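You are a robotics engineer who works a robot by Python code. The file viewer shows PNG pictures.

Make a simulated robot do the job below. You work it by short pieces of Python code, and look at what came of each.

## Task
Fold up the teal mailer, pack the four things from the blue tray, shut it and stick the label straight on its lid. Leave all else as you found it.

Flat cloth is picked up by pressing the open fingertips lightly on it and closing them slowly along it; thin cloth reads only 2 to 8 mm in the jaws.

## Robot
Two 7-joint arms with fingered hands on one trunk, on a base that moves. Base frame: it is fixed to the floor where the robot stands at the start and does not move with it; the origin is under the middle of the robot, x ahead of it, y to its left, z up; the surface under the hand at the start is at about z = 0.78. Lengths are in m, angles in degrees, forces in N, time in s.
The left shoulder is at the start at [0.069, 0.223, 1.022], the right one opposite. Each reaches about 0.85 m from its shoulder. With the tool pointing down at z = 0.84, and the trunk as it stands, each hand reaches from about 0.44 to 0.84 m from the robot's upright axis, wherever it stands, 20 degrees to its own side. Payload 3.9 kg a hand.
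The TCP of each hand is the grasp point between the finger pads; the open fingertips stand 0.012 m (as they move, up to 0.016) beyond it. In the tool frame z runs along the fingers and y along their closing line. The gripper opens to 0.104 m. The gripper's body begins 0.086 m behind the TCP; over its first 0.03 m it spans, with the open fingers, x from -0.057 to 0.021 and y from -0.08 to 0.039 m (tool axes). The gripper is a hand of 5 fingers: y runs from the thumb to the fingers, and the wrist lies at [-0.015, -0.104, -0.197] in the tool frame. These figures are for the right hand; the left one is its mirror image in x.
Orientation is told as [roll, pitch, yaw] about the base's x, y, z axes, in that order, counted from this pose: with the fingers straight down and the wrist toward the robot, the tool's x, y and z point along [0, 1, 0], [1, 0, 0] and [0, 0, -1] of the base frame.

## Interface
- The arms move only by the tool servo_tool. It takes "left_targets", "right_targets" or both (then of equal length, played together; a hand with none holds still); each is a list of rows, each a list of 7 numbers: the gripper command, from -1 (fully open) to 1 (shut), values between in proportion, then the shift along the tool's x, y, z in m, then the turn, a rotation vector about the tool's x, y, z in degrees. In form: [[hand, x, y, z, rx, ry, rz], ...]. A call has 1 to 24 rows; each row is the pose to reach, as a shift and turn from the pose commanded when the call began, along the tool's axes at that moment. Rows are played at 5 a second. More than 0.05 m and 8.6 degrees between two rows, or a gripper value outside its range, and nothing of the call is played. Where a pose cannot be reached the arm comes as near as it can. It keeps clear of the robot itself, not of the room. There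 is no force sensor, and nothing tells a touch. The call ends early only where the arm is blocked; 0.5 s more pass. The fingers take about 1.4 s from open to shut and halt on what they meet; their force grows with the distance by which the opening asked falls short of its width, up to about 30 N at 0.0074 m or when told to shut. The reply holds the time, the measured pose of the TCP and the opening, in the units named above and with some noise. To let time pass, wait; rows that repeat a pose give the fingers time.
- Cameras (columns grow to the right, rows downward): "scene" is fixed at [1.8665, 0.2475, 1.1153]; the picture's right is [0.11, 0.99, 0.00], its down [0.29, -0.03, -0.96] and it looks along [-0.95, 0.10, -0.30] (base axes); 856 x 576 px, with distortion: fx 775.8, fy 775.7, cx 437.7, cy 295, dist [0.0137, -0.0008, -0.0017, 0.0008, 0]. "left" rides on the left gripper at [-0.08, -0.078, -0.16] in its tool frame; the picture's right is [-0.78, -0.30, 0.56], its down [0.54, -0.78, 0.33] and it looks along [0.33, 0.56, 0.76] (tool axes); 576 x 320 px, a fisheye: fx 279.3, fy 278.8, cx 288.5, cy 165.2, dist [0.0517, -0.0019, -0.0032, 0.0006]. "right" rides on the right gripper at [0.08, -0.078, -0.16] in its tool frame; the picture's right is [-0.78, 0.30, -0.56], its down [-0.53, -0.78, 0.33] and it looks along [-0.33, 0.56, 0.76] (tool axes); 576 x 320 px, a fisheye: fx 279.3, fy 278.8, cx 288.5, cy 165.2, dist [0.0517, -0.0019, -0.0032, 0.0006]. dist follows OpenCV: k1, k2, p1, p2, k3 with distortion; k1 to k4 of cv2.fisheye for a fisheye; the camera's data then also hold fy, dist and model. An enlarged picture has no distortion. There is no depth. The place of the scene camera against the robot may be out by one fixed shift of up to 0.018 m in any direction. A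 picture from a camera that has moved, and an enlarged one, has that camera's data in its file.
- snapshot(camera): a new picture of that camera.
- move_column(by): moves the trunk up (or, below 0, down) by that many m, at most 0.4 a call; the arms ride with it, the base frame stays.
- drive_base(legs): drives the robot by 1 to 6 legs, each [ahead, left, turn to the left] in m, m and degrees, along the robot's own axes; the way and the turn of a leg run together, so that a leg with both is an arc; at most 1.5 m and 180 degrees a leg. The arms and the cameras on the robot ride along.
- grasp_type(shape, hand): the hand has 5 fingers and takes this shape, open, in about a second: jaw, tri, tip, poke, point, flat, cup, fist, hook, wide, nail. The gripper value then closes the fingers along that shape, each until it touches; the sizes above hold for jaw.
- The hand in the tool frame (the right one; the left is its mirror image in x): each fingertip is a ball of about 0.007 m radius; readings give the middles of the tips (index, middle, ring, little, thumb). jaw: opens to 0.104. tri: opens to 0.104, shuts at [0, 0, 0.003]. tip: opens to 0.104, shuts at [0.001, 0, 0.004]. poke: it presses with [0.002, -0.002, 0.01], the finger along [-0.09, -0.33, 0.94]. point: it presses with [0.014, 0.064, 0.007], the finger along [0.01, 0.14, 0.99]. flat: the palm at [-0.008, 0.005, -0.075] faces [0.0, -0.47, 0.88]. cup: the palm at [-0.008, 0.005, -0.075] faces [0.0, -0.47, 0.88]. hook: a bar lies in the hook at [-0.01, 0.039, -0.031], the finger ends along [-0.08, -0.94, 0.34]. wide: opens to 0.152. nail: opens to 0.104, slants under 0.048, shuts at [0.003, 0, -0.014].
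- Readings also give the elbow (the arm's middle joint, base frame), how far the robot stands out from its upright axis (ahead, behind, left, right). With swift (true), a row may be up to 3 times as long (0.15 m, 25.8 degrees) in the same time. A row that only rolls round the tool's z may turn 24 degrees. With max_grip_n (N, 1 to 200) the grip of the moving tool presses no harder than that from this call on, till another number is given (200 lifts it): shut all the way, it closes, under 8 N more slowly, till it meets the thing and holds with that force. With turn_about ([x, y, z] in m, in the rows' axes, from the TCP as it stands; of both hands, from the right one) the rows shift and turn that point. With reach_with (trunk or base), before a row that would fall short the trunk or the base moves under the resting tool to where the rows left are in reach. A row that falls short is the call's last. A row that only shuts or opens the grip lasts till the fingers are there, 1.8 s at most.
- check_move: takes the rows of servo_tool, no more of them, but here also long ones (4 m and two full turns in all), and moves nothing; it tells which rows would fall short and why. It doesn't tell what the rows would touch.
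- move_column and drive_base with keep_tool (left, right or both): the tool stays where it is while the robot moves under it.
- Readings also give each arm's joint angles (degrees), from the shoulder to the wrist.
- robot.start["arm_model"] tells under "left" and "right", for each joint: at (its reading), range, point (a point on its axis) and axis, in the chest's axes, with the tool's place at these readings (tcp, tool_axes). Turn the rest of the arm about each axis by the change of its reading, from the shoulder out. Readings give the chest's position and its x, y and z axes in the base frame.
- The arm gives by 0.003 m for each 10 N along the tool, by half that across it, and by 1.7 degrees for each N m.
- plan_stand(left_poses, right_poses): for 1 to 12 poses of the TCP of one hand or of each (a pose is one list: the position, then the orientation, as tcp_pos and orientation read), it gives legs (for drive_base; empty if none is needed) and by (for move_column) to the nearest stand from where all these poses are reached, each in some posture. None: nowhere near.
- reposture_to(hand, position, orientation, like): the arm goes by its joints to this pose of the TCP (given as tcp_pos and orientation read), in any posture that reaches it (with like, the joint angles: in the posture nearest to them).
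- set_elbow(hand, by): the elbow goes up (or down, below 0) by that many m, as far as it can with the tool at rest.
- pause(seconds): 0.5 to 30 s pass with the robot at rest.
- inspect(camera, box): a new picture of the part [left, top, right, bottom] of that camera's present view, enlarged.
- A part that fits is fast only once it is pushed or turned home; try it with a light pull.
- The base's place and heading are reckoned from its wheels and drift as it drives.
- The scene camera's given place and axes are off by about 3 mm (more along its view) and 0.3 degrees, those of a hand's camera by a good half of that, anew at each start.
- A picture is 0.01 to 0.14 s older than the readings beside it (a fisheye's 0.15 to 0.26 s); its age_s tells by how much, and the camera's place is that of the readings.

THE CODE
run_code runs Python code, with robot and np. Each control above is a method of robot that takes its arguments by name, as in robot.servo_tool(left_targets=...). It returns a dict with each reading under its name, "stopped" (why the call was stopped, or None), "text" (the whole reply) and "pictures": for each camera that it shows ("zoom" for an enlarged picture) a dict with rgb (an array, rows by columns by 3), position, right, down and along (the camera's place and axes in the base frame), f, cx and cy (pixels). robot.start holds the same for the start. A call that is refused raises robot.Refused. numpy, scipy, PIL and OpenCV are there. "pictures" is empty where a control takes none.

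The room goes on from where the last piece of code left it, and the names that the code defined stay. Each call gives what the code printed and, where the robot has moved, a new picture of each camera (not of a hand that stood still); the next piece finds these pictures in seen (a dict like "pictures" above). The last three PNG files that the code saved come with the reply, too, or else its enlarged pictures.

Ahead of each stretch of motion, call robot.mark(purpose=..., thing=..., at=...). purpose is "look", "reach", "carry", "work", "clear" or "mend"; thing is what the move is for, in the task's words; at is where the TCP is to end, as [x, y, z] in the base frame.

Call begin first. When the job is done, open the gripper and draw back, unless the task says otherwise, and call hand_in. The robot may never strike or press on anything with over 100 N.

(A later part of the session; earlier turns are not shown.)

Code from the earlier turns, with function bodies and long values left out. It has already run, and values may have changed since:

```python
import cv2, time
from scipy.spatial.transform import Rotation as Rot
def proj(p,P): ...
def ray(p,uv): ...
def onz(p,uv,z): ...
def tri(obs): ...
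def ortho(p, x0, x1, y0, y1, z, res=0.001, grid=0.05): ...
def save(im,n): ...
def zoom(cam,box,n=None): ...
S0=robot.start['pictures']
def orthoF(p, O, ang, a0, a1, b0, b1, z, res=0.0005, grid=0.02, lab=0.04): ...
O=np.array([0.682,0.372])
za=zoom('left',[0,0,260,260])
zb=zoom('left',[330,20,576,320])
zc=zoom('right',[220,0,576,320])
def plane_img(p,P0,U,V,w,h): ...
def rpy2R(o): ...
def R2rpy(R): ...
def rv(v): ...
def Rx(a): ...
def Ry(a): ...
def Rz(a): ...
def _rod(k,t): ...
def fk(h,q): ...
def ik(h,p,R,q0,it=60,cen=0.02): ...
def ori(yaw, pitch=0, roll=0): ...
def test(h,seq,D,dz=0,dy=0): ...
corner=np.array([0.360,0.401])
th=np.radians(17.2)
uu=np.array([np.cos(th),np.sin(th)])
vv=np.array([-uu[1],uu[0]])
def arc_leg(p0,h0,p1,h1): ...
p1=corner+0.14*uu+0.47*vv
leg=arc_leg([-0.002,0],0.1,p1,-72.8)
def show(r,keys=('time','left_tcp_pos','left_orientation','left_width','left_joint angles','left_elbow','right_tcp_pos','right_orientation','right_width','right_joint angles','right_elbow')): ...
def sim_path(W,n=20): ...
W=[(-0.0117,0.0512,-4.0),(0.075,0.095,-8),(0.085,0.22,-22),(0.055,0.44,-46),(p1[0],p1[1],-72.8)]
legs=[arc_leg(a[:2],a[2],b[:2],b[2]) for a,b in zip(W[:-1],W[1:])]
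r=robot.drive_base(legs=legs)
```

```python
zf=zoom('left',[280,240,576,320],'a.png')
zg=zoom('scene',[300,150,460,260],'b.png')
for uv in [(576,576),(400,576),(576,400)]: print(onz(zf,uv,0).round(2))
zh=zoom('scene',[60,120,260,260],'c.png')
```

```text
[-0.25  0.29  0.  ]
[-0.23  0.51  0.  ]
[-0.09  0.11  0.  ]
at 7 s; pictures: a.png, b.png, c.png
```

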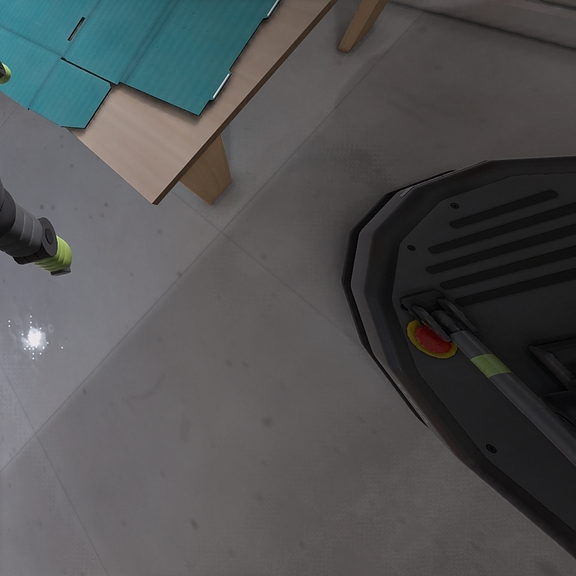

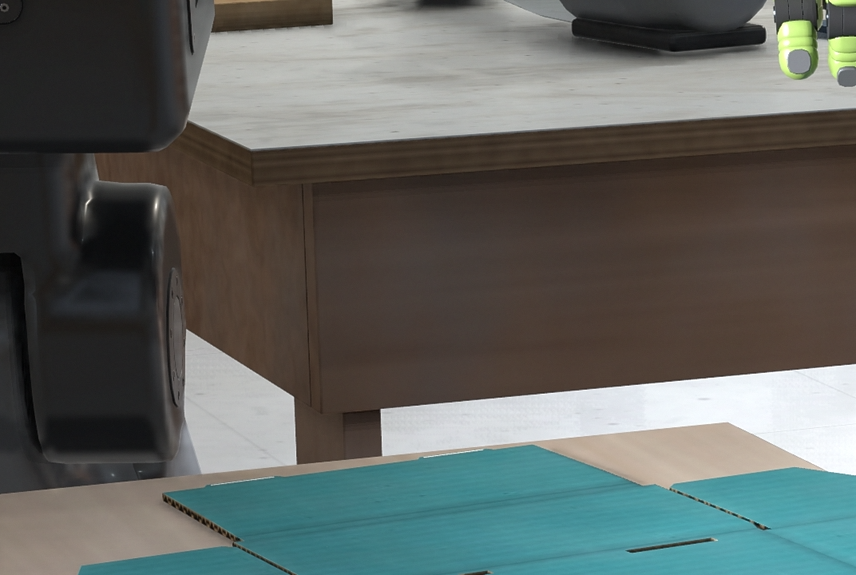

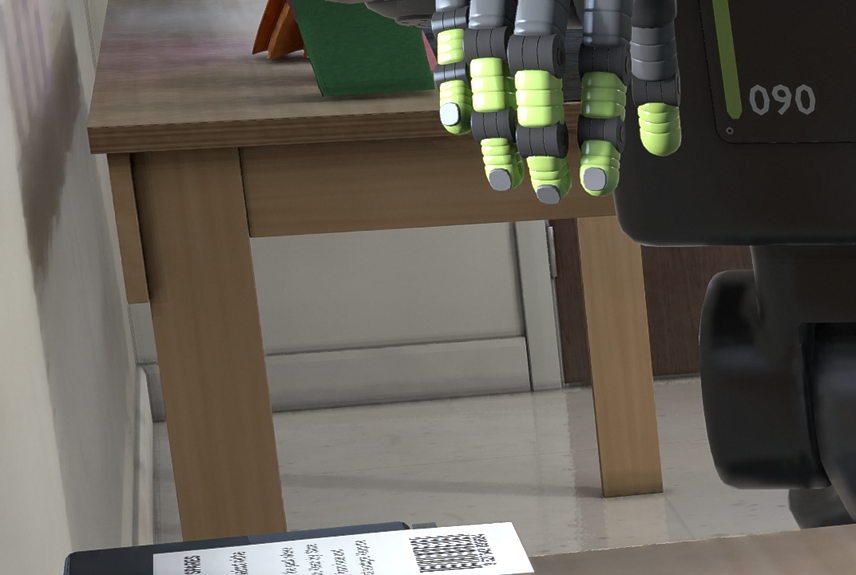

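```python
rx,ry,rh=r['robot x, y, heading']
def toR(P): return (Rz(-rh)[:2,:2]@(np.array(P[:2])-[rx,ry])).round(3)
for uv in [(576,156),(488,160),(400,192),(352,232),(342,282),(362,348),(426,427),(470,470),(576,558)]:
    print(uv,[toR(onz(zf,uv,z)) for z in (0.04,0.12,0.2,0.28)])
for z in (0.72,0.74,0.76,0.78,0.8):
    c=onz(zg,(252,150),z); d=ray(zg,(343,430)); 
    print(z,c.round(3),toR(c), 'edge dir',np.degrees(np.arctan2(*(onz(zg,(855,111),z)-c)[1::-1])).round(1), np.degrees(np.arctan2(*(onz(zg,(190,122),z)-c)[1::-1])).round(1))
print('other bench foot',onz(zh,(630,494),0))
for k in ([0,0.05,0],[0.08,0,0]):
    pass
P=[0.3944,0.4325,0.9314]
for tgt in ([0.6,0.6],[0.7,0.8],[0.9,0.9],[0.3,1.0],[0.2,0.9]):
    print(tgt,robot.plan_stand(right_poses=[[tgt[0],tgt[1],0.9,0,0,0]])['text'].replace('\n',' '))
```

```text
(576, 156) [array([ 0.217, -0.219]), array([ 0.222, -0.177]), array([ 0.228, -0.136]), array([ 0.233, -0.095])]
(488, 160) [array([ 0.256, -0.127]), array([ 0.258, -0.093]), array([ 0.261, -0.059]), array([ 0.264, -0.025])]
(400, 192) [array([0.256, 0.02 ]), array([0.259, 0.043]), array([0.261, 0.066]), array([0.264, 0.089])]
(352, 232) [array([0.219, 0.14 ]), array([0.224, 0.154]), array([0.229, 0.168]), array([0.235, 0.182])]
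(342, 282) [array([0.144, 0.218]), array([0.155, 0.226]), array([0.166, 0.234]), array([0.177, 0.242])]
(362, 348) [array([0.038, 0.264]), array([0.057, 0.269]), array([0.077, 0.273]), array([0.096, 0.278])]
(426, 427) [array([-0.079,  0.257]), array([-0.051,  0.262]), array([-0.023,  0.267]), array([0.005, 0.272])]
(470, 470) [array([-0.135,  0.242]), array([-0.102,  0.249]), array([-0.07 ,  0.255]), array([-0.038,  0.261])]
(576, 558) [array([-0.23,  0.2 ]), array([-0.19,  0.21]), array([-0.15 ,  0.219]), array([-0.111,  0.228])]
0.72 [-0.742  0.219  0.72 ] [-0.75   0.106] edge dir 107.9 -161.9
0.74 [-0.61   0.221  0.74 ] [-0.619  0.117] edge dir 107.9 -161.9
0.76 [-0.478  0.222  0.76 ] [-0.487  0.128] edge dir 107.9 -161.9
0.78 [-0.346  0.224  0.78 ] [-0.356  0.14 ] edge dir 107.9 -161.9
0.8 [-0.214  0.225  0.8  ] [-0.224  0.151] edge dir 107.9 -161.9
other bench foot [-3.01897792 -0.67157097  0.        ]
[0.6, 0.6] legs: [[0.075, 0.45, 0.0]] by: 0.0
[0.7, 0.8] legs: [[0.225, 0.6, 0.0]] by: 0.0
[0.9, 0.9] legs: [[0.45, 0.675, 0.0]] by: 0.0
[0.3, 1.0] legs: [[-0.15, 0.75, 0.0]] by: 0.0
[0.2, 0.9] legs: [[-0.15, 0.6, 0.0], [0.0, 0.0, 15.0]] by: 0.0
at 7 s; pictures: scene
```

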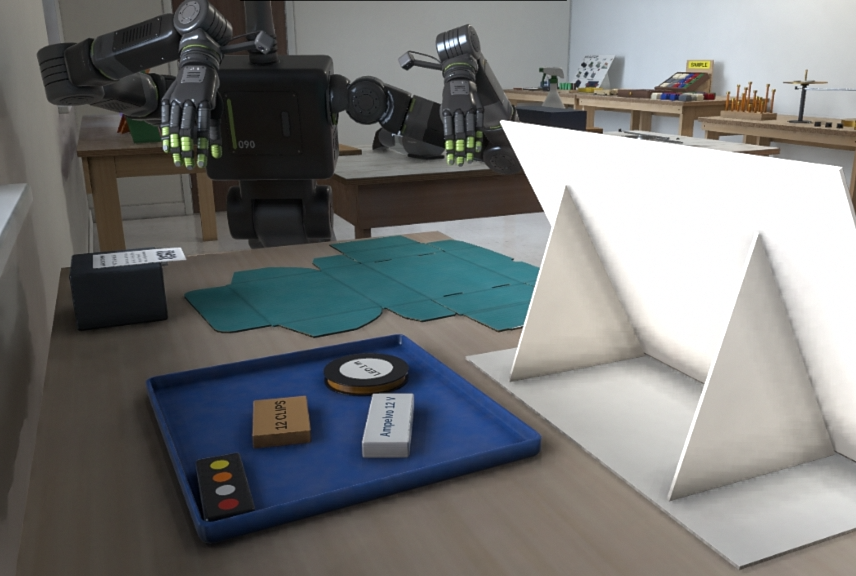

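```python
half=np.array([(0.265,0),(0.259,0.05),(0.224,0.154),(0.155,0.226),(0.05,0.27),(-0.05,0.262),(-0.19,0.21),(-0.37,0.135),(-0.432,0.06)])
hull=np.vstack([half,half[::-1]*[1,-1]]).astype(np.float32)
def hd(x,y,h,P):
    return min(-cv2.pointPolygonTest(hull,tuple(map(float,Rz(-h)[:2,:2]@(np.array(q)-[x,y]))),True) for q in P)
bleg=[(-0.375,0.25),(-0.42,0.235),(-0.39,0.295)]
oleg=[(0.402,0.379),(0.431,0.295),(0.416,0.337),(0.48,0.40)]
W=[(rx,ry,rh),(0.125,0.065,-4.3),(0.115,0.19,-22),(0.06,0.44,-46),(p1[0],p1[1],-72.8)]
print(hd(rx,ry,rh,bleg))
for x,y,h in sim_path(W,5):
    R2=Rz(h)[:2,:2];p=np.array([x,y])
    vs=[((p+R2@q)-corner)@vv for q in ([0.68,0],[0.42,-0.33])]
    print('%.2f %.2f %.0f  ourleg %.3f  brown %.3f  corner %.3f v %.2f %.2f'%(x,y,h,hd(x,y,h,oleg),hd(x,y,h,bleg),np.linalg.norm(p-corner),*vs))
```

```text
0.03333505440486438
0.02 0.06 -4  ourleg 0.199  brown 0.049  corner 0.479 v -0.48 -0.69
0.05 0.06 -4  ourleg 0.176  brown 0.066  corner 0.461 v -0.48 -0.69
0.07 0.06 -4  ourleg 0.155  brown 0.083  corner 0.443 v -0.49 -0.70
0.10 0.06 -4  ourleg 0.135  brown 0.100  corner 0.426 v -0.49 -0.71
0.13 0.07 -4  ourleg 0.114  brown 0.117  corner 0.410 v -0.50 -0.71
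0.12 0.09 -8  ourleg 0.104  brown 0.086  corner 0.393 v -0.51 -0.70
0.12 0.11 -11  ourleg 0.094  brown 0.076  corner 0.376 v -0.53 -0.69
0.11 0.14 -15  ourleg 0.084  brown 0.069  corner 0.359 v -0.54 -0.68
0.11 0.16 -18  ourleg 0.074  brown 0.060  corner 0.341 v -0.55 -0.67
0.11 0.19 -22  ourleg 0.064  brown 0.078  corner 0.323 v -0.56 -0.65
0.10 0.24 -27  ourleg 0.066  brown 0.087  corner 0.311 v -0.55 -0.61
0.08 0.29 -32  ourleg 0.065  brown 0.110  corner 0.302 v -0.54 -0.56
0.07 0.34 -36  ourleg 0.067  brown 0.149  corner 0.298 v -0.52 -0.51
0.06 0.39 -41  ourleg 0.070  brown 0.180  corner 0.298 v -0.50 -0.45
0.06 0.44 -46  ourleg 0.076  brown 0.207  corner 0.303 v -0.48 -0.40
0.10 0.54 -51  ourleg 0.079  brown 0.283  corner 0.294 v -0.42 -0.30
0.15 0.64 -57  ourleg 0.095  brown 0.375  corner 0.314 v -0.37 -0.21
0.21 0.73 -62  ourleg 0.133  brown 0.467  corner 0.359 v -0.31 -0.12
0.28 0.81 -67  ourleg 0.188  brown 0.573  corner 0.420 v -0.26 -0.03
0.35 0.89 -73  ourleg 0.243  brown 0.686  corner 0.491 v -0.21 0.05
at 7 s; pictures: none, as the robot has not moved
```

```python
legs=[arc_leg(a[:2],a[2],b[:2],b[2]) for a,b in zip(W[:-1],W[1:])]
r=robot.drive_base(legs=legs);print(r['text'])
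```

```text
time: 11.8
left_tcp_pos: [0.6042, 0.4337, 0.9309]
left_orientation: [-0.1, 0.1, -23.5]
left_width: 0.1035
left_shape: jaw
left_fingertips: [[-0.0063, 0.0577, 0.0028], [0.0114, 0.0586, 0.004], [0.0285, 0.0605, 0.0001], [0.0439, 0.057, -0.019], [0.0005, -0.0583, 0.0018]]
left_joint angles: [9.7, 69.2, 43.5, 132.4, 79.6, -102.5, 27.5]
left_elbow: [0.3953, 0.6676, 0.9185]
right_tcp_pos: [0.6658, -0.0251, 0.9625]
right_orientation: [-0.1, 0.1, -23.4]
right_width: 0.1035
right_shape: jaw
right_fingertips: [[0.0064, 0.0578, 0.003], [-0.0117, 0.059, 0.0049], [-0.0278, 0.0591, -0.0009], [-0.0426, 0.0572, -0.0184], [0.0001, -0.0591, 0.0016]]
right_joint angles: [112.3, 13.9, -79.1, 83.4, -116.0, 90.8, -113.2]
right_elbow: [0.3523, -0.2031, 1.081]
trunk travel left (down, up): [-0.15, 0.241]
robot x, y, heading: [0.1086, 0.2121, -23.4]
stands out: [0.679, 0.432, 0.61, 0.349]
chest position: [0.1398, 0.1999, 1.0305]
chest axes: [[0.8978, -0.3884, -0.2074], [0.3967, 0.918, -0.0019], [0.1911, -0.0806, 0.9783]]
stopped in leg 3: the robot was blocked (the scanner: something stands in the base's way); the commanded pose is now the measured one
at 12 s; pictures: scene, right, left
```

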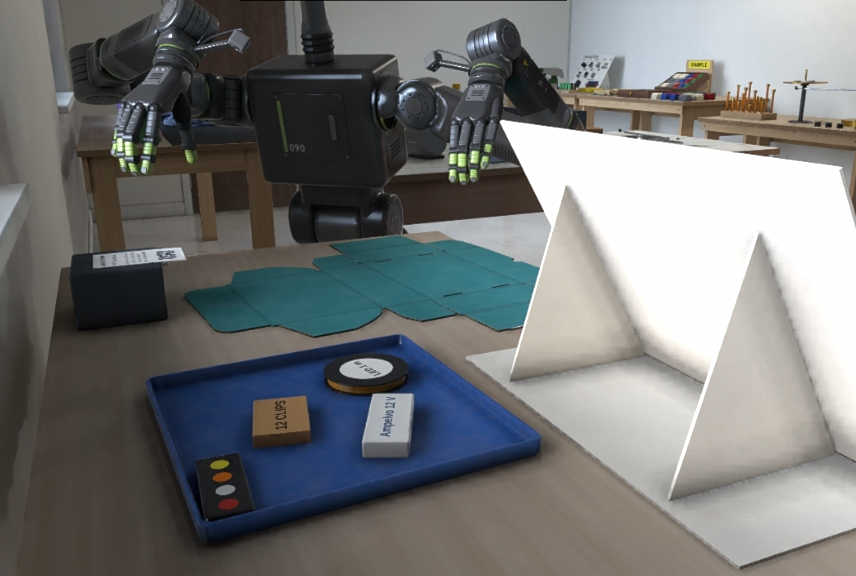

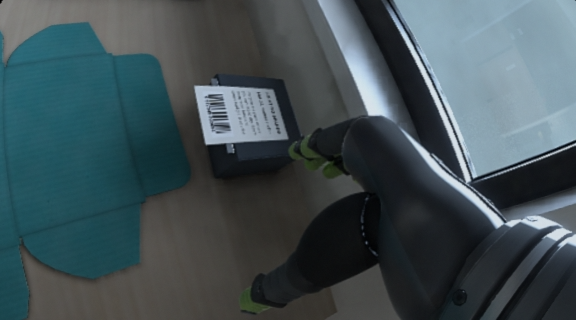

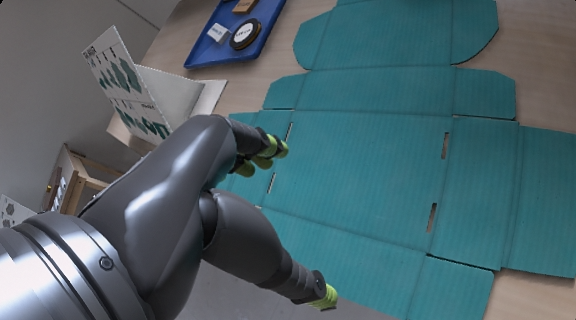

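```python
rx,ry,rh=r['robot x, y, heading']
zlab=zoom('right',[180,60,320,190]); zblank=zoom('left',[230,0,576,320])
W=[(rx,ry,rh),(0.045,0.30,-38),(0.03,0.52,-54),(p1[0],p1[1],-72.8)]
print(hd(rx,ry,rh,oleg),hd(rx,ry,rh,bleg))
ok=True
for x,y,h in sim_path(W,5):
    R2=Rz(h)[:2,:2];p=np.array([x,y])
    vs=[((p+R2@q)-corner)@vv for q in ([0.68,0],[0.42,-0.33])]
    print('%.2f %.2f %.0f  ourleg %.3f  brown %.3f  corner %.3f v %.2f %.2f'%(x,y,h,hd(x,y,h,oleg),hd(x,y,h,bleg),np.linalg.norm(p-corner),*vs))
    ok&=hd(x,y,h,oleg)>0.062 and min(vs)>-0.68
if ok:
    legs=[arc_leg(a[:2],a[2],b[:2],b[2]) for a,b in zip(W[:-1],W[1:])]
    r=robot.drive_base(legs=legs);print(r['text'])
```

```text
0.06280894671215209 0.08269630592320788
0.09 0.23 -26  ourleg 0.071  brown 0.081  corner 0.317 v -0.55 -0.61
0.08 0.25 -29  ourleg 0.077  brown 0.083  corner 0.320 v -0.56 -0.60
0.07 0.26 -32  ourleg 0.083  brown 0.089  corner 0.323 v -0.56 -0.58
0.06 0.28 -35  ourleg 0.089  brown 0.103  corner 0.327 v -0.56 -0.56
0.04 0.30 -38  ourleg 0.095  brown 0.115  corner 0.331 v -0.56 -0.54
0.04 0.34 -41  ourleg 0.098  brown 0.138  corner 0.328 v -0.54 -0.49
0.03 0.39 -44  ourleg 0.102  brown 0.158  corner 0.329 v -0.51 -0.44
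0.03 0.43 -48  ourleg 0.108  brown 0.176  corner 0.333 v -0.49 -0.39
0.03 0.48 -51  ourleg 0.115  brown 0.191  corner 0.340 v -0.46 -0.34
0.03 0.52 -54  ourleg 0.126  brown 0.211  corner 0.351 v -0.43 -0.29
0.08 0.60 -58  ourleg 0.126  brown 0.298  corner 0.341 v -0.38 -0.22
0.15 0.68 -62  ourleg 0.133  brown 0.386  corner 0.353 v -0.34 -0.15
0.21 0.76 -65  ourleg 0.158  brown 0.483  corner 0.385 v -0.29 -0.08
0.28 0.83 -69  ourleg 0.200  brown 0.584  corner 0.432 v -0.25 -0.01
0.35 0.89 -73  ourleg 0.243  brown 0.686  corner 0.490 v -0.21 0.05
time: 13.6
left_tcp_pos: [0.6042, 0.4337, 0.9309]
left_orientation: [-0.1, 0.1, -23.5]
left_width: 0.1035
left_shape: jaw
left_fingertips: [[-0.0063, 0.0577, 0.0028], [0.0114, 0.0586, 0.004], [0.0285, 0.0605, 0.0001], [0.0439, 0.057, -0.019], [0.0005, -0.0583, 0.0018]]
left_joint angles: [9.7, 69.2, 43.5, 132.4, 79.6, -102.5, 27.5]
left_elbow: [0.3953, 0.6676, 0.9185]
right_tcp_pos: [0.6658, -0.025, 0.9625]
right_orientation: [-0.1, 0.1, -23.4]
right_width: 0.1035
right_shape: jaw
right_fingertips: [[0.0064, 0.0578, 0.003], [-0.0117, 0.059, 0.0049], [-0.0278, 0.0591, -0.0009], [-0.0426, 0.0572, -0.0184], [0.0001, -0.0591, 0.0016]]
right_joint angles: [112.3, 13.9, -79.1, 83.4, -116.0, 90.8, -113.2]
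right_elbow: [0.3523, -0.2031, 1.081]
trunk travel left (down, up): [-0.15, 0.241]
robot x, y, heading: [0.1086, 0.2121, -23.4]
stands out: [0.679, 0.432, 0.61, 0.349]
chest position: [0.1398, 0.1999, 1.0305]
chest axes: [[0.8978, -0.3884, -0.2074], [0.3967, 0.918, -0.0019], [0.1911, -0.0806, 0.9783]]
stopped in leg 1: the robot was blocked (the scanner: something stands in the base's way); the commanded pose is now the measured one
at 14 s; pictures: scene, 049_zoom.png, 050_zoom.png
```

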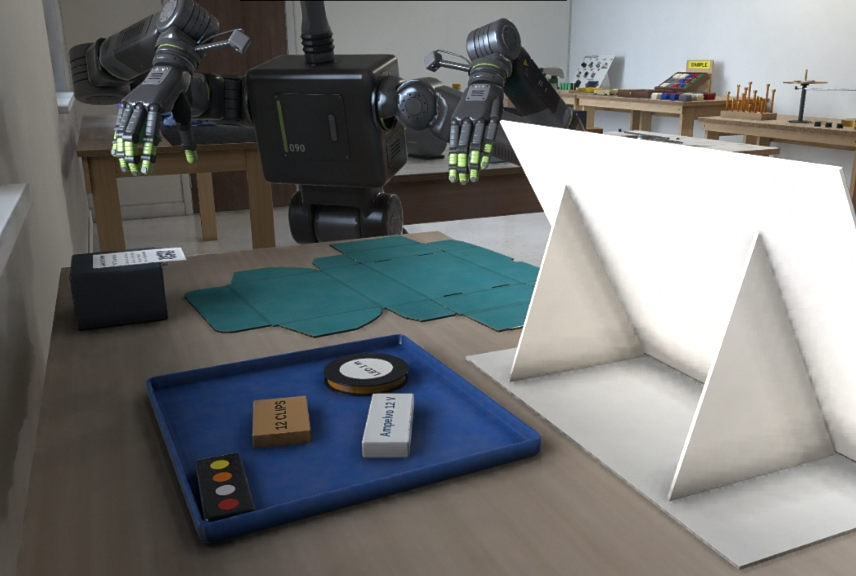

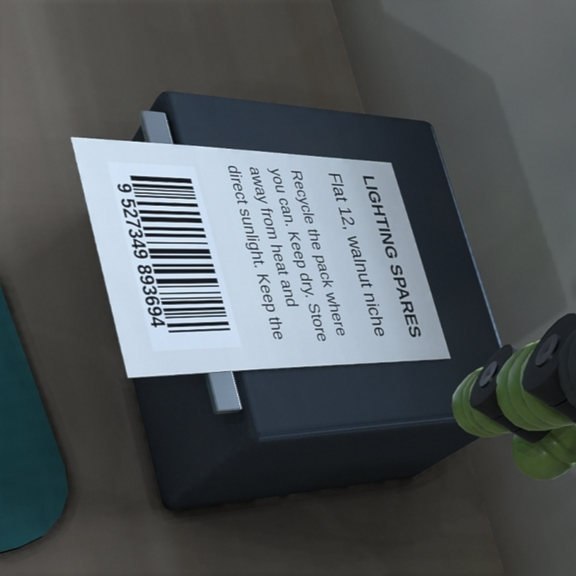

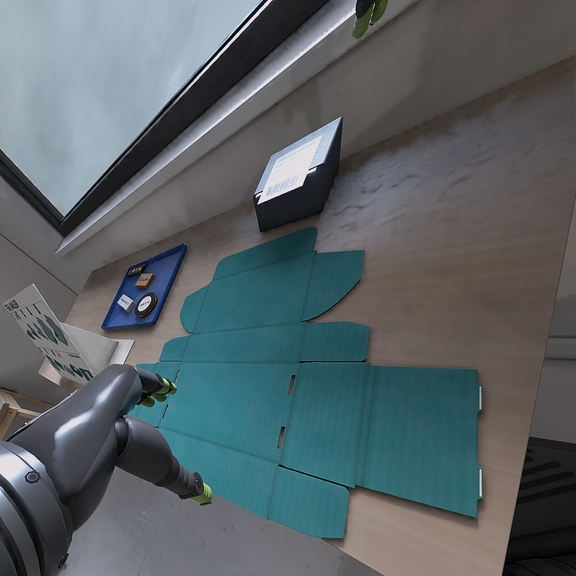

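```python
X,e=tri([(za,(391,184)),(zblank,(56,252)),(zc,(225,166))]);print(X,e,(X[:2]-corner)@np.array([uu,vv]).T)
d=ray(S0['scene'],(29,184));P=S0['scene']['position']+d*(X[2]-1.1153)/d[2];print(P,(P[:2]-corner)@np.array([uu,vv]).T)
for z in (0.775,0.78,0.785,0.79): print(z,onz(zg,(252,150),z))
print(zg['f'])
```

```text
[2.06970659 0.21506739 0.93304555] [0.002, 0.0015, 0.0035] [ 1.57826395 -0.6831914 ]
[ 0.67164617 -0.22725009  0.93304555] [ 0.11193023 -0.69231   ]
0.775 [-0.37873029  0.22327283  0.775     ]
0.78 [-0.34574131  0.2236288   0.78      ]
0.785 [-0.31275232  0.22398476  0.785     ]
0.79 [-0.27976334  0.22434073  0.79      ]
4059.3
at 14 s; pictures: none, as the robot has not moved
```

```python
W=[(rx,ry,rh),(0.112,0.225,-36.5),(0.05,0.43,-52),(0.10,0.62,-62),(p1[0],p1[1],-72.8)]
bleg=[(-0.345,0.26),(-0.425,0.235),(-0.352,0.28)]
for x,y,h in sim_path(W,3):
    R2=Rz(h)[:2,:2];p=np.array([x,y])
    vs=[((p+R2@q)-corner)@vv for q in ([0.68,0],[0.42,-0.33])]
    print('%.2f %.2f %.0f  ourleg %.3f  brown %.3f  v %.2f %.2f'%(x,y,h,hd(x,y,h,oleg),hd(x,y,h,bleg),*vs))
legs=[arc_leg(a[:2],a[2],b[:2],b[2]) for a,b in zip(W[:-1],W[1:])]
r=robot.drive_base(legs=legs);print(r['text'])
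```

```text
0.11 0.22 -28  ourleg 0.060  brown 0.065  v -0.58 -0.63
0.11 0.22 -32  ourleg 0.054  brown 0.081  v -0.61 -0.63
0.11 0.23 -36  ourleg 0.050  brown 0.103  v -0.64 -0.63
0.09 0.29 -42  ourleg 0.055  brown 0.132  v -0.61 -0.55
0.06 0.36 -47  ourleg 0.068  brown 0.152  v -0.56 -0.47
0.05 0.43 -52  ourleg 0.087  brown 0.165  v -0.52 -0.39
0.06 0.49 -55  ourleg 0.087  brown 0.201  v -0.47 -0.32
0.08 0.56 -59  ourleg 0.100  brown 0.245  v -0.43 -0.26
0.10 0.62 -62  ourleg 0.124  brown 0.291  v -0.38 -0.19
0.18 0.72 -66  ourleg 0.140  brown 0.414  v -0.32 -0.10
0.26 0.81 -69  ourleg 0.185  brown 0.541  v -0.26 -0.02
0.35 0.89 -73  ourleg 0.243  brown 0.666  v -0.21 0.05
time: 19.4
left_tcp_pos: [0.8368, 0.6872, 0.9325]
left_orientation: [-0.1, 0.2, -70.8]
left_width: 0.1035
left_shape: jaw
left_fingertips: [[-0.0063, 0.0577, 0.0028], [0.0114, 0.0586, 0.004], [0.0285, 0.0605, 0.0001], [0.0439, 0.057, -0.019], [0.0005, -0.0583, 0.0018]]
left_joint angles: [9.8, 69.4, 43.2, 132.5, 79.7, -102.3, 27.7]
left_elbow: [0.8678, 1.0041, 0.9184]
right_tcp_pos: [0.5395, 0.3311, 0.9625]
right_orientation: [0.1, 0.2, -70.8]
right_width: 0.1035
right_shape: jaw
right_fingertips: [[0.0064, 0.0578, 0.003], [-0.0117, 0.059, 0.0049], [-0.0278, 0.0591, -0.0009], [-0.0426, 0.0572, -0.0184], [0.0001, -0.0591, 0.0016]]
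right_joint angles: [112.3, 14.0, -79.1, 83.4, -116.0, 90.7, -113.3]
right_elbow: [0.1976, 0.4432, 1.0825]
trunk travel left (down, up): [-0.15, 0.241]
robot x, y, heading: [0.3387, 0.8993, -70.6]
stands out: [0.68, 0.432, 0.609, 0.351]
chest position: [0.35, 0.8712, 1.03]
chest axes: [[0.3217, -0.9237, -0.2079], [0.9443, 0.3291, -0.0008], [0.0692, -0.1961, 0.9781]]
at 19 s; pictures: scene, right, left
```

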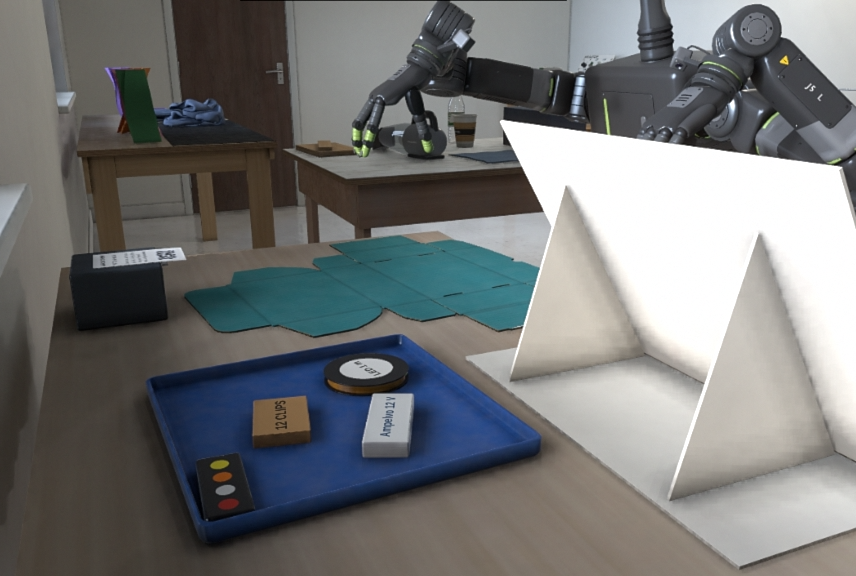

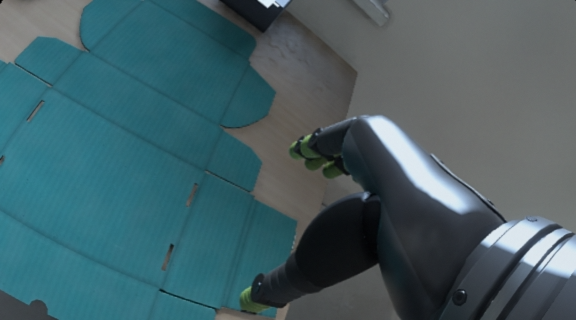

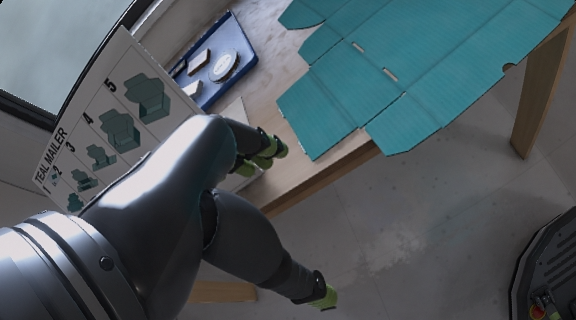

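```python
RS=r
zR=zoom('right',[0,20,320,320]); zL=zoom('left',[270,0,576,200])
save(orthoF(zR,O,24,-0.32,0.32,-0.4,0.2,0.783,res=0.0006),'a.png')
save(orthoF(zL,O,24,-0.32,0.32,-0.4,0.2,0.783,res=0.0006),'b.png')
zoom('left',[20,20,200,220],'c.png')
```

```text
at 19 s; pictures: a.png, b.png, c.png
```

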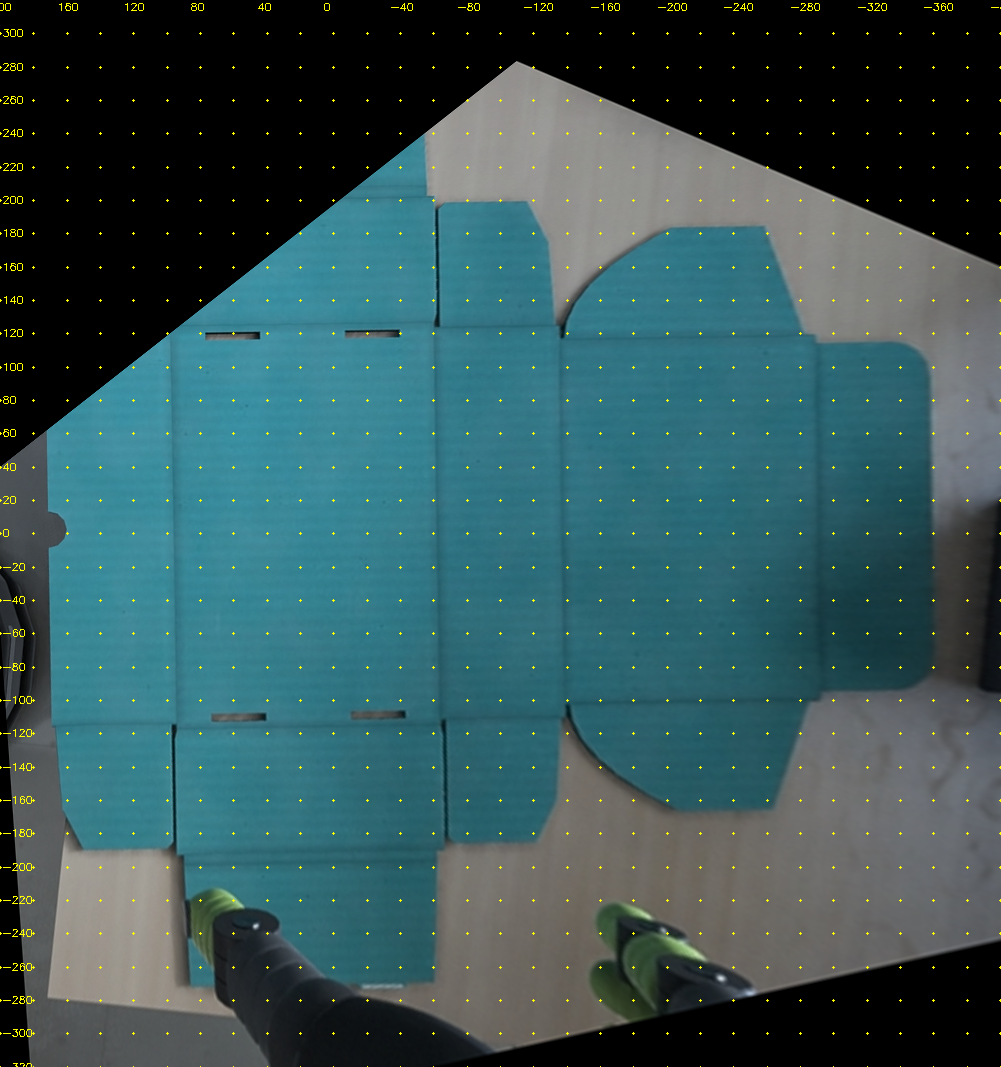

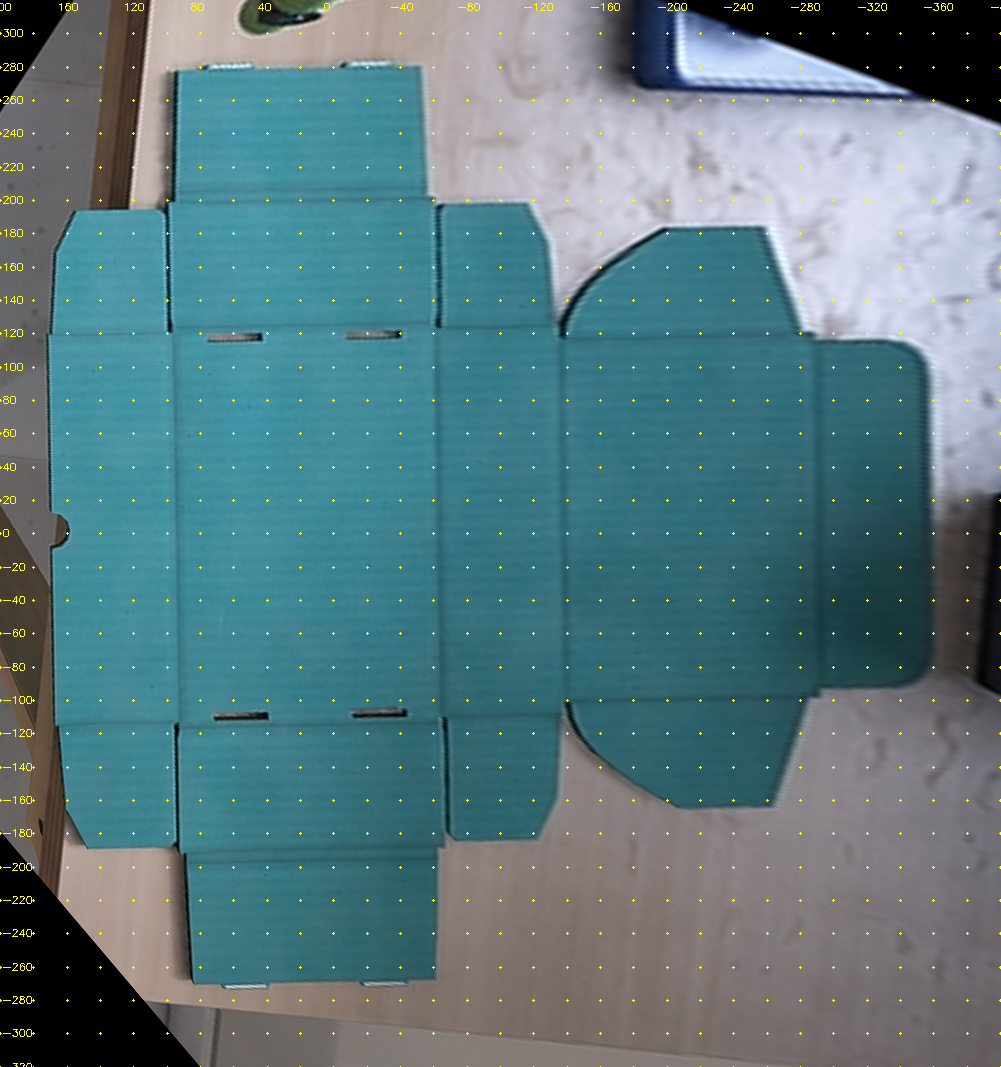

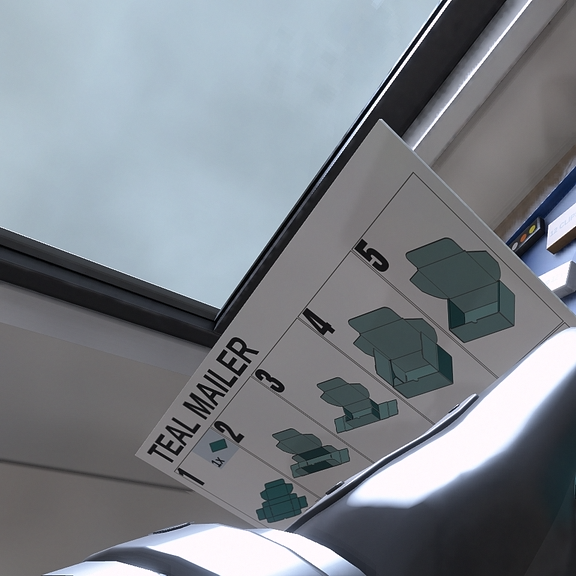

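```python
from scipy.interpolate import PchipInterpolator, CubicSpline
from scipy.spatial.transform import Slerp
def AB(a,b): 
    t=np.radians(24);return O+a*np.array([np.cos(t),np.sin(t)])+b*np.array([-np.sin(t),np.cos(t)])
class Fr:
    def __init__(s,o,yaw): s.o=np.array(o,float); s.yaw=yaw; s.R=Rz(yaw)
    def w(s,p): return s.o+np.asarray(p,float)@s.R.T
    def l(s,P): return (np.asarray(P,float)-s.o)@s.R
    def pose(s,tip,R,off=(0,0,0)):
        Rw=s.R@R; return (s.w(tip)-Rw@np.asarray(off,float),Rw)
    def sub(s,x,y,yaw): return Fr(s.w([x,y,0]),s.yaw+yaw)
ZT=0.7805
T=Fr([*AB(-0.279,0.171),ZT],18.1-90)
BX=Fr([*AB(0.0045,0.0155),ZT],25.0-90)
print('box in T',T.l(BX.o),BX.yaw-T.yaw,'robot in T',T.l([*r['robot x, y, heading'][:2],0]))
cmd={};grip={'left':-1.,'right':-1.};LAST={}
def meas(r,h): return np.array(r[h+'_tcp_pos']),rpy2R(r[h+'_orientation'])
def sync(r,hs=('left','right')):
    for h in hs: cmd[h]=meas(r,h)
def upd(r):
    LAST.update({k:v for k,v in r.items() if k!='pictures'}); return r
upd(RS);sync(RS)
def angd(Ra,Rb): return np.degrees(np.linalg.norm(Rot.from_matrix(Ra.T@Rb).as_rotvec()))
def curve(h,keys,vp=0.04,vr=7.5,start=None,g0=None):
    """keys: (p,R[,grip]); gives f(u), u in 0..1, and the number of rows needed"""
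    K=[(*(start or cmd[h]),grip[h] if g0 is None else g0)]
    for k in keys: K.append((k[0],k[1],k[2] if len(k)>2 else K[-1][2]))
    s=np.r_[0,np.cumsum([max(np.linalg.norm(b[0]-a[0])/vp,angd(a[1],b[1])/vr,abs(b[2]-a[2])/0.3,1e-3) for a,b in zip(K[:-1],K[1:])])]
    Rm=K[0][1]; 
    P=np.array([T.l(k[0]) for k in K]); fp=PchipInterpolator(s,P); sl=Slerp(s,Rot.from_matrix([k[1] for k in K])); G=[k[2] for k in K]
    return (lambda u:(T.w(fp(u*s[-1])),sl(min(u*s[-1],s[-1])).as_matrix(),float(np.interp(u*s[-1],s,G)))),s[-1]
def ease(n,e=1.5):
    t=(np.arange(n)+0.5); v=np.minimum(1,np.minimum(t+0.3,n-t+0.3)/(e+0.3)); return np.cumsum(v)/v.sum()
def sample(vp=0.04,vr=7.5,e=1.5,**hk):
    F={h:curve(h,k,vp,vr) for h,k in hk.items()}
    n=max(1,int(np.ceil(max(f[1] for f in F.values())+(e-0.6 if max(f[1] for f in F.values())>1 else 0))))
    while True:
        out={h:[F[h][0](u) for u in ease(n,e)] for h in F}; ok=True
        for h in out:
            L=[cmd[h]]+out[h]
            for a,b in zip(L[:-1],L[1:]):
                if np.linalg.norm(b[0]-a[0])>min(0.049,vp*1.3) or angd(a[1],b[1])>8.4: ok=False
        if ok: return out
        n+=1
def rows(h,L):
    p0,Q0=cmd[h]
    return [[float(np.clip(g,-1,1)),*map(float,Q0.T@(p-p0)),*map(float,np.degrees(Rot.from_matrix(Q0.T@R).as_rotvec()))] for p,R,g in L]
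def check(S):
    n=len(next(iter(S.values()))); idx=np.unique(np.round(np.linspace(0,n-1,min(n,24))).astype(int))
    r=robot.check_move(**{h+'_targets':rows(h,[S[h][i] for i in idx]) for h in S})
    t='\n'.join(l for l in r['text'].split('\n') if 'fingertips at' not in l); print('check(%d rows):'%n,t); return 'would fall short' not in t or 'short: none' in t
def play(S,**kw):
    n=len(next(iter(S.values()))); m=int(np.ceil(n/24)); cut=np.round(np.linspace(0,n,m+1)).astype(int)
    for a,b in zip(cut[:-1],cut[1:]):
        r=upd(robot.servo_tool(**{h+'_targets':rows(h,S[h][a:b]) for h in S},**kw))
        for h in S: cmd[h]=S[h][b-1][:2]; grip[h]=S[h][b-1][2]
        extra=[l for l in r['text'].split('\n') if ':' not in l or l.split(':')[0] not in RS or l.startswith('stopped')]
        if extra: print('NOTE',extra)
        if r['stopped'] or any('short' in l for l in extra):
            print('STOPPED',r['stopped']); 
            if 'now the measured' in r['text']: sync(r)
            raise RuntimeError('stopped')
    return r
def rep(F=None,hs=('left','right'),tips=False):
    F=F or BX
    for h in hs:
        p,R=meas(LAST,h)
        print(h,'t',LAST['time'],'tcp',(F.l(p)*1000).round(1),'dev mm',((p-cmd[h][0])@F.R*1000).round(1),'deg %.1f'%angd(R,cmd[h][1]),'w',LAST[h+'_width'],'q',np.round(LAST[h+'_joint angles']).astype(int),'elb',T.l(LAST[h+'_elbow']).round(2))
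        if tips: print('   tips',(F.l(p+np.array(LAST[h+'_fingertips'])@R.T)*1000).round(1).tolist())
def mark(purpose,thing,pose): robot.mark(purpose=purpose,thing=thing,at=[round(float(x),3) for x in (pose[0] if isinstance(pose,tuple) else pose)])
mark('reach','teal mailer',BX.w([-0.2,-0.05,0.0]))
r=upd(robot.grasp_type(shape='flat',hand='right'));print(r['right_fingertips'],r['right_width'],r['right_tcp_pos'])
zoom('scene',[320,0,520,170],'a.png');save(robot.snapshot(camera='right')['pictures']['right']['rgb'],'b.png')
```

```text
box in T [0.1255346  0.29798249 0.        ] 6.900000000000006 robot in T [-0.4664471   0.13260724 -0.7805    ]
[[0.0122, 0.0957, -0.0238], [-0.0109, 0.1029, -0.0151], [-0.0326, 0.0944, -0.0214], [-0.0533, 0.071, -0.0297], [0.0482, 0.0519, -0.0461]] 0.0 [0.5411, 0.3345, 0.9643]
at 20 s; pictures: scene, right, a.png, b.png
```

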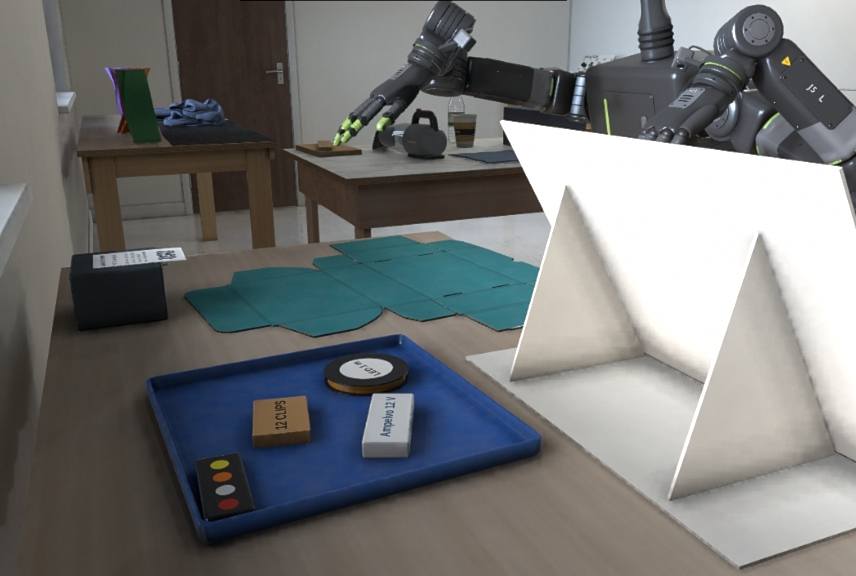

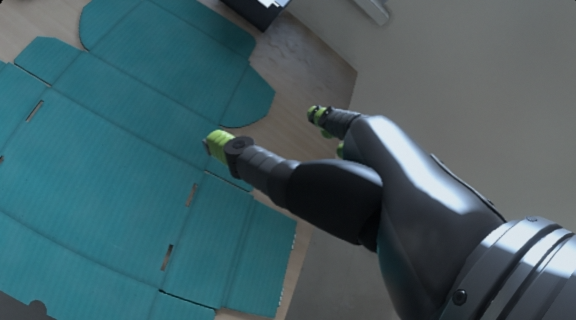

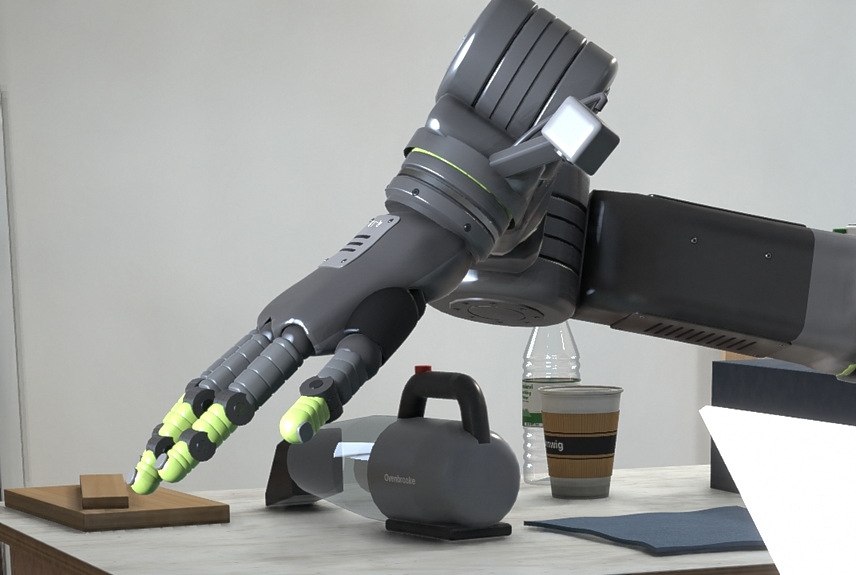

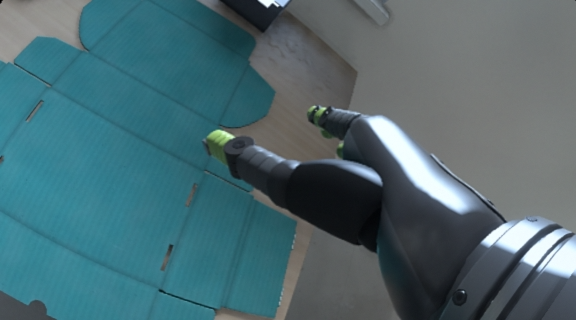

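```python
zh=zoom('scene',[320,0,520,170])
print(r['text'])
sync(r)
p,Rw=meas(r,'right')
tipsW=p+np.array(r['right_fingertips'])@Rw.T
print(proj(zh,tipsW).round(0))
def in_tool(pic,uv,p,Rw,x):
    d=Rw.T@ray(pic,uv);o=Rw.T@(pic['position']-p);return o+d*(x-o[0])/d[0]
for nm,uv,x in [('idx tip',(175,465),0.012),('mid tip',(146,480),-0.011),('idx dip',(200,445),0.01),('idx pip',(238,405),0.008),('idx mcp',(297,335),0.005),('back knuckle',(262,312),-0.01),('back',(390,213),-0.01),('thumb tip',(297,425),0.048),('thumb base',(395,315),0.02),('heel',(440,292),-0.01),('cuff low',(492,258),-0.015),('cuff up',(392,172),-0.015),('wrist',(530,60),-0.015),('cam',(580,135),0.08)]:
    print(nm,in_tool(zh,uv,p,Rw,x).round(3))
zR=zoom('right',[0,20,320,320]); zL=zoom('left',[270,0,576,200])
def topv(pic,F,x0,x1,y0,y1,z=0.0025,res=0.0006,grid=0.02): return orthoF(pic,F.o[:2],F.yaw,x0,x1,y0,y1,ZT+z,res,grid)
save(topv(zR,BX,-0.2,0.2,-0.3,0.3),'a.png');save(topv(zL,BX,-0.2,0.2,-0.3,0.3),'b.png')
```

```text
time: 20.3
left_tcp_pos: [0.8384, 0.6889, 0.9321]
left_orientation: [-0.2, 0.1, -70.8]
left_width: 0.1035
left_shape: jaw
left_fingertips: [[-0.0063, 0.0577, 0.0028], [0.0114, 0.0586, 0.004], [0.0285, 0.0605, 0.0001], [0.0439, 0.057, -0.019], [0.0005, -0.0583, 0.0018]]
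left_joint angles: [9.7, 69.2, 43.5, 132.4, 79.6, -102.5, 27.5]
left_elbow: [0.8702, 0.9989, 0.918]
right_tcp_pos: [0.5411, 0.3345, 0.9643]
right_orientation: [0.0, 0.1, -70.8]
right_width: 0.0
right_shape: flat
right_fingertips: [[0.0122, 0.0957, -0.0238], [-0.0109, 0.1029, -0.0151], [-0.0326, 0.0944, -0.0214], [-0.0533, 0.071, -0.0297], [0.0482, 0.0519, -0.0461]]
right_joint angles: [112.3, 14.0, -79.1, 83.4, -116.0, 90.8, -113.2]
right_elbow: [0.1989, 0.4454, 1.0828]
trunk travel left (down, up): [-0.15, 0.241]
robot x, y, heading: [0.3388, 0.8993, -70.6]
stands out: [0.715, 0.432, 0.61, 0.349]
chest position: [0.3501, 0.872, 1.0293]
chest axes: [[0.3216, -0.9239, -0.2074], [0.9443, 0.3291, -0.0019], [0.07, -0.1952, 0.9783]]
[[203. 463.]
 [173. 478.]
 [175. 460.]
 [206. 437.]
 [316. 418.]]
idx tip [ 0.012  0.11  -0.024]
mid tip [-0.011  0.117 -0.015]
idx dip [ 0.01   0.096 -0.032]
idx pip [ 0.008  0.076 -0.05 ]
idx mcp [ 0.005  0.044 -0.081]
back knuckle [-0.01   0.056 -0.092]
back [-0.01  -0.012 -0.137]
thumb tip [ 0.048  0.061 -0.043]
thumb base [ 0.02  -0.001 -0.09 ]
heel [-0.01  -0.039 -0.099]
cuff low [-0.015 -0.069 -0.115]
cuff up [-0.015 -0.016 -0.156]
wrist [-0.015 -0.09  -0.209]
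cam [ 0.08  -0.069 -0.172]
at 20 s; pictures: a.png, b.png
```

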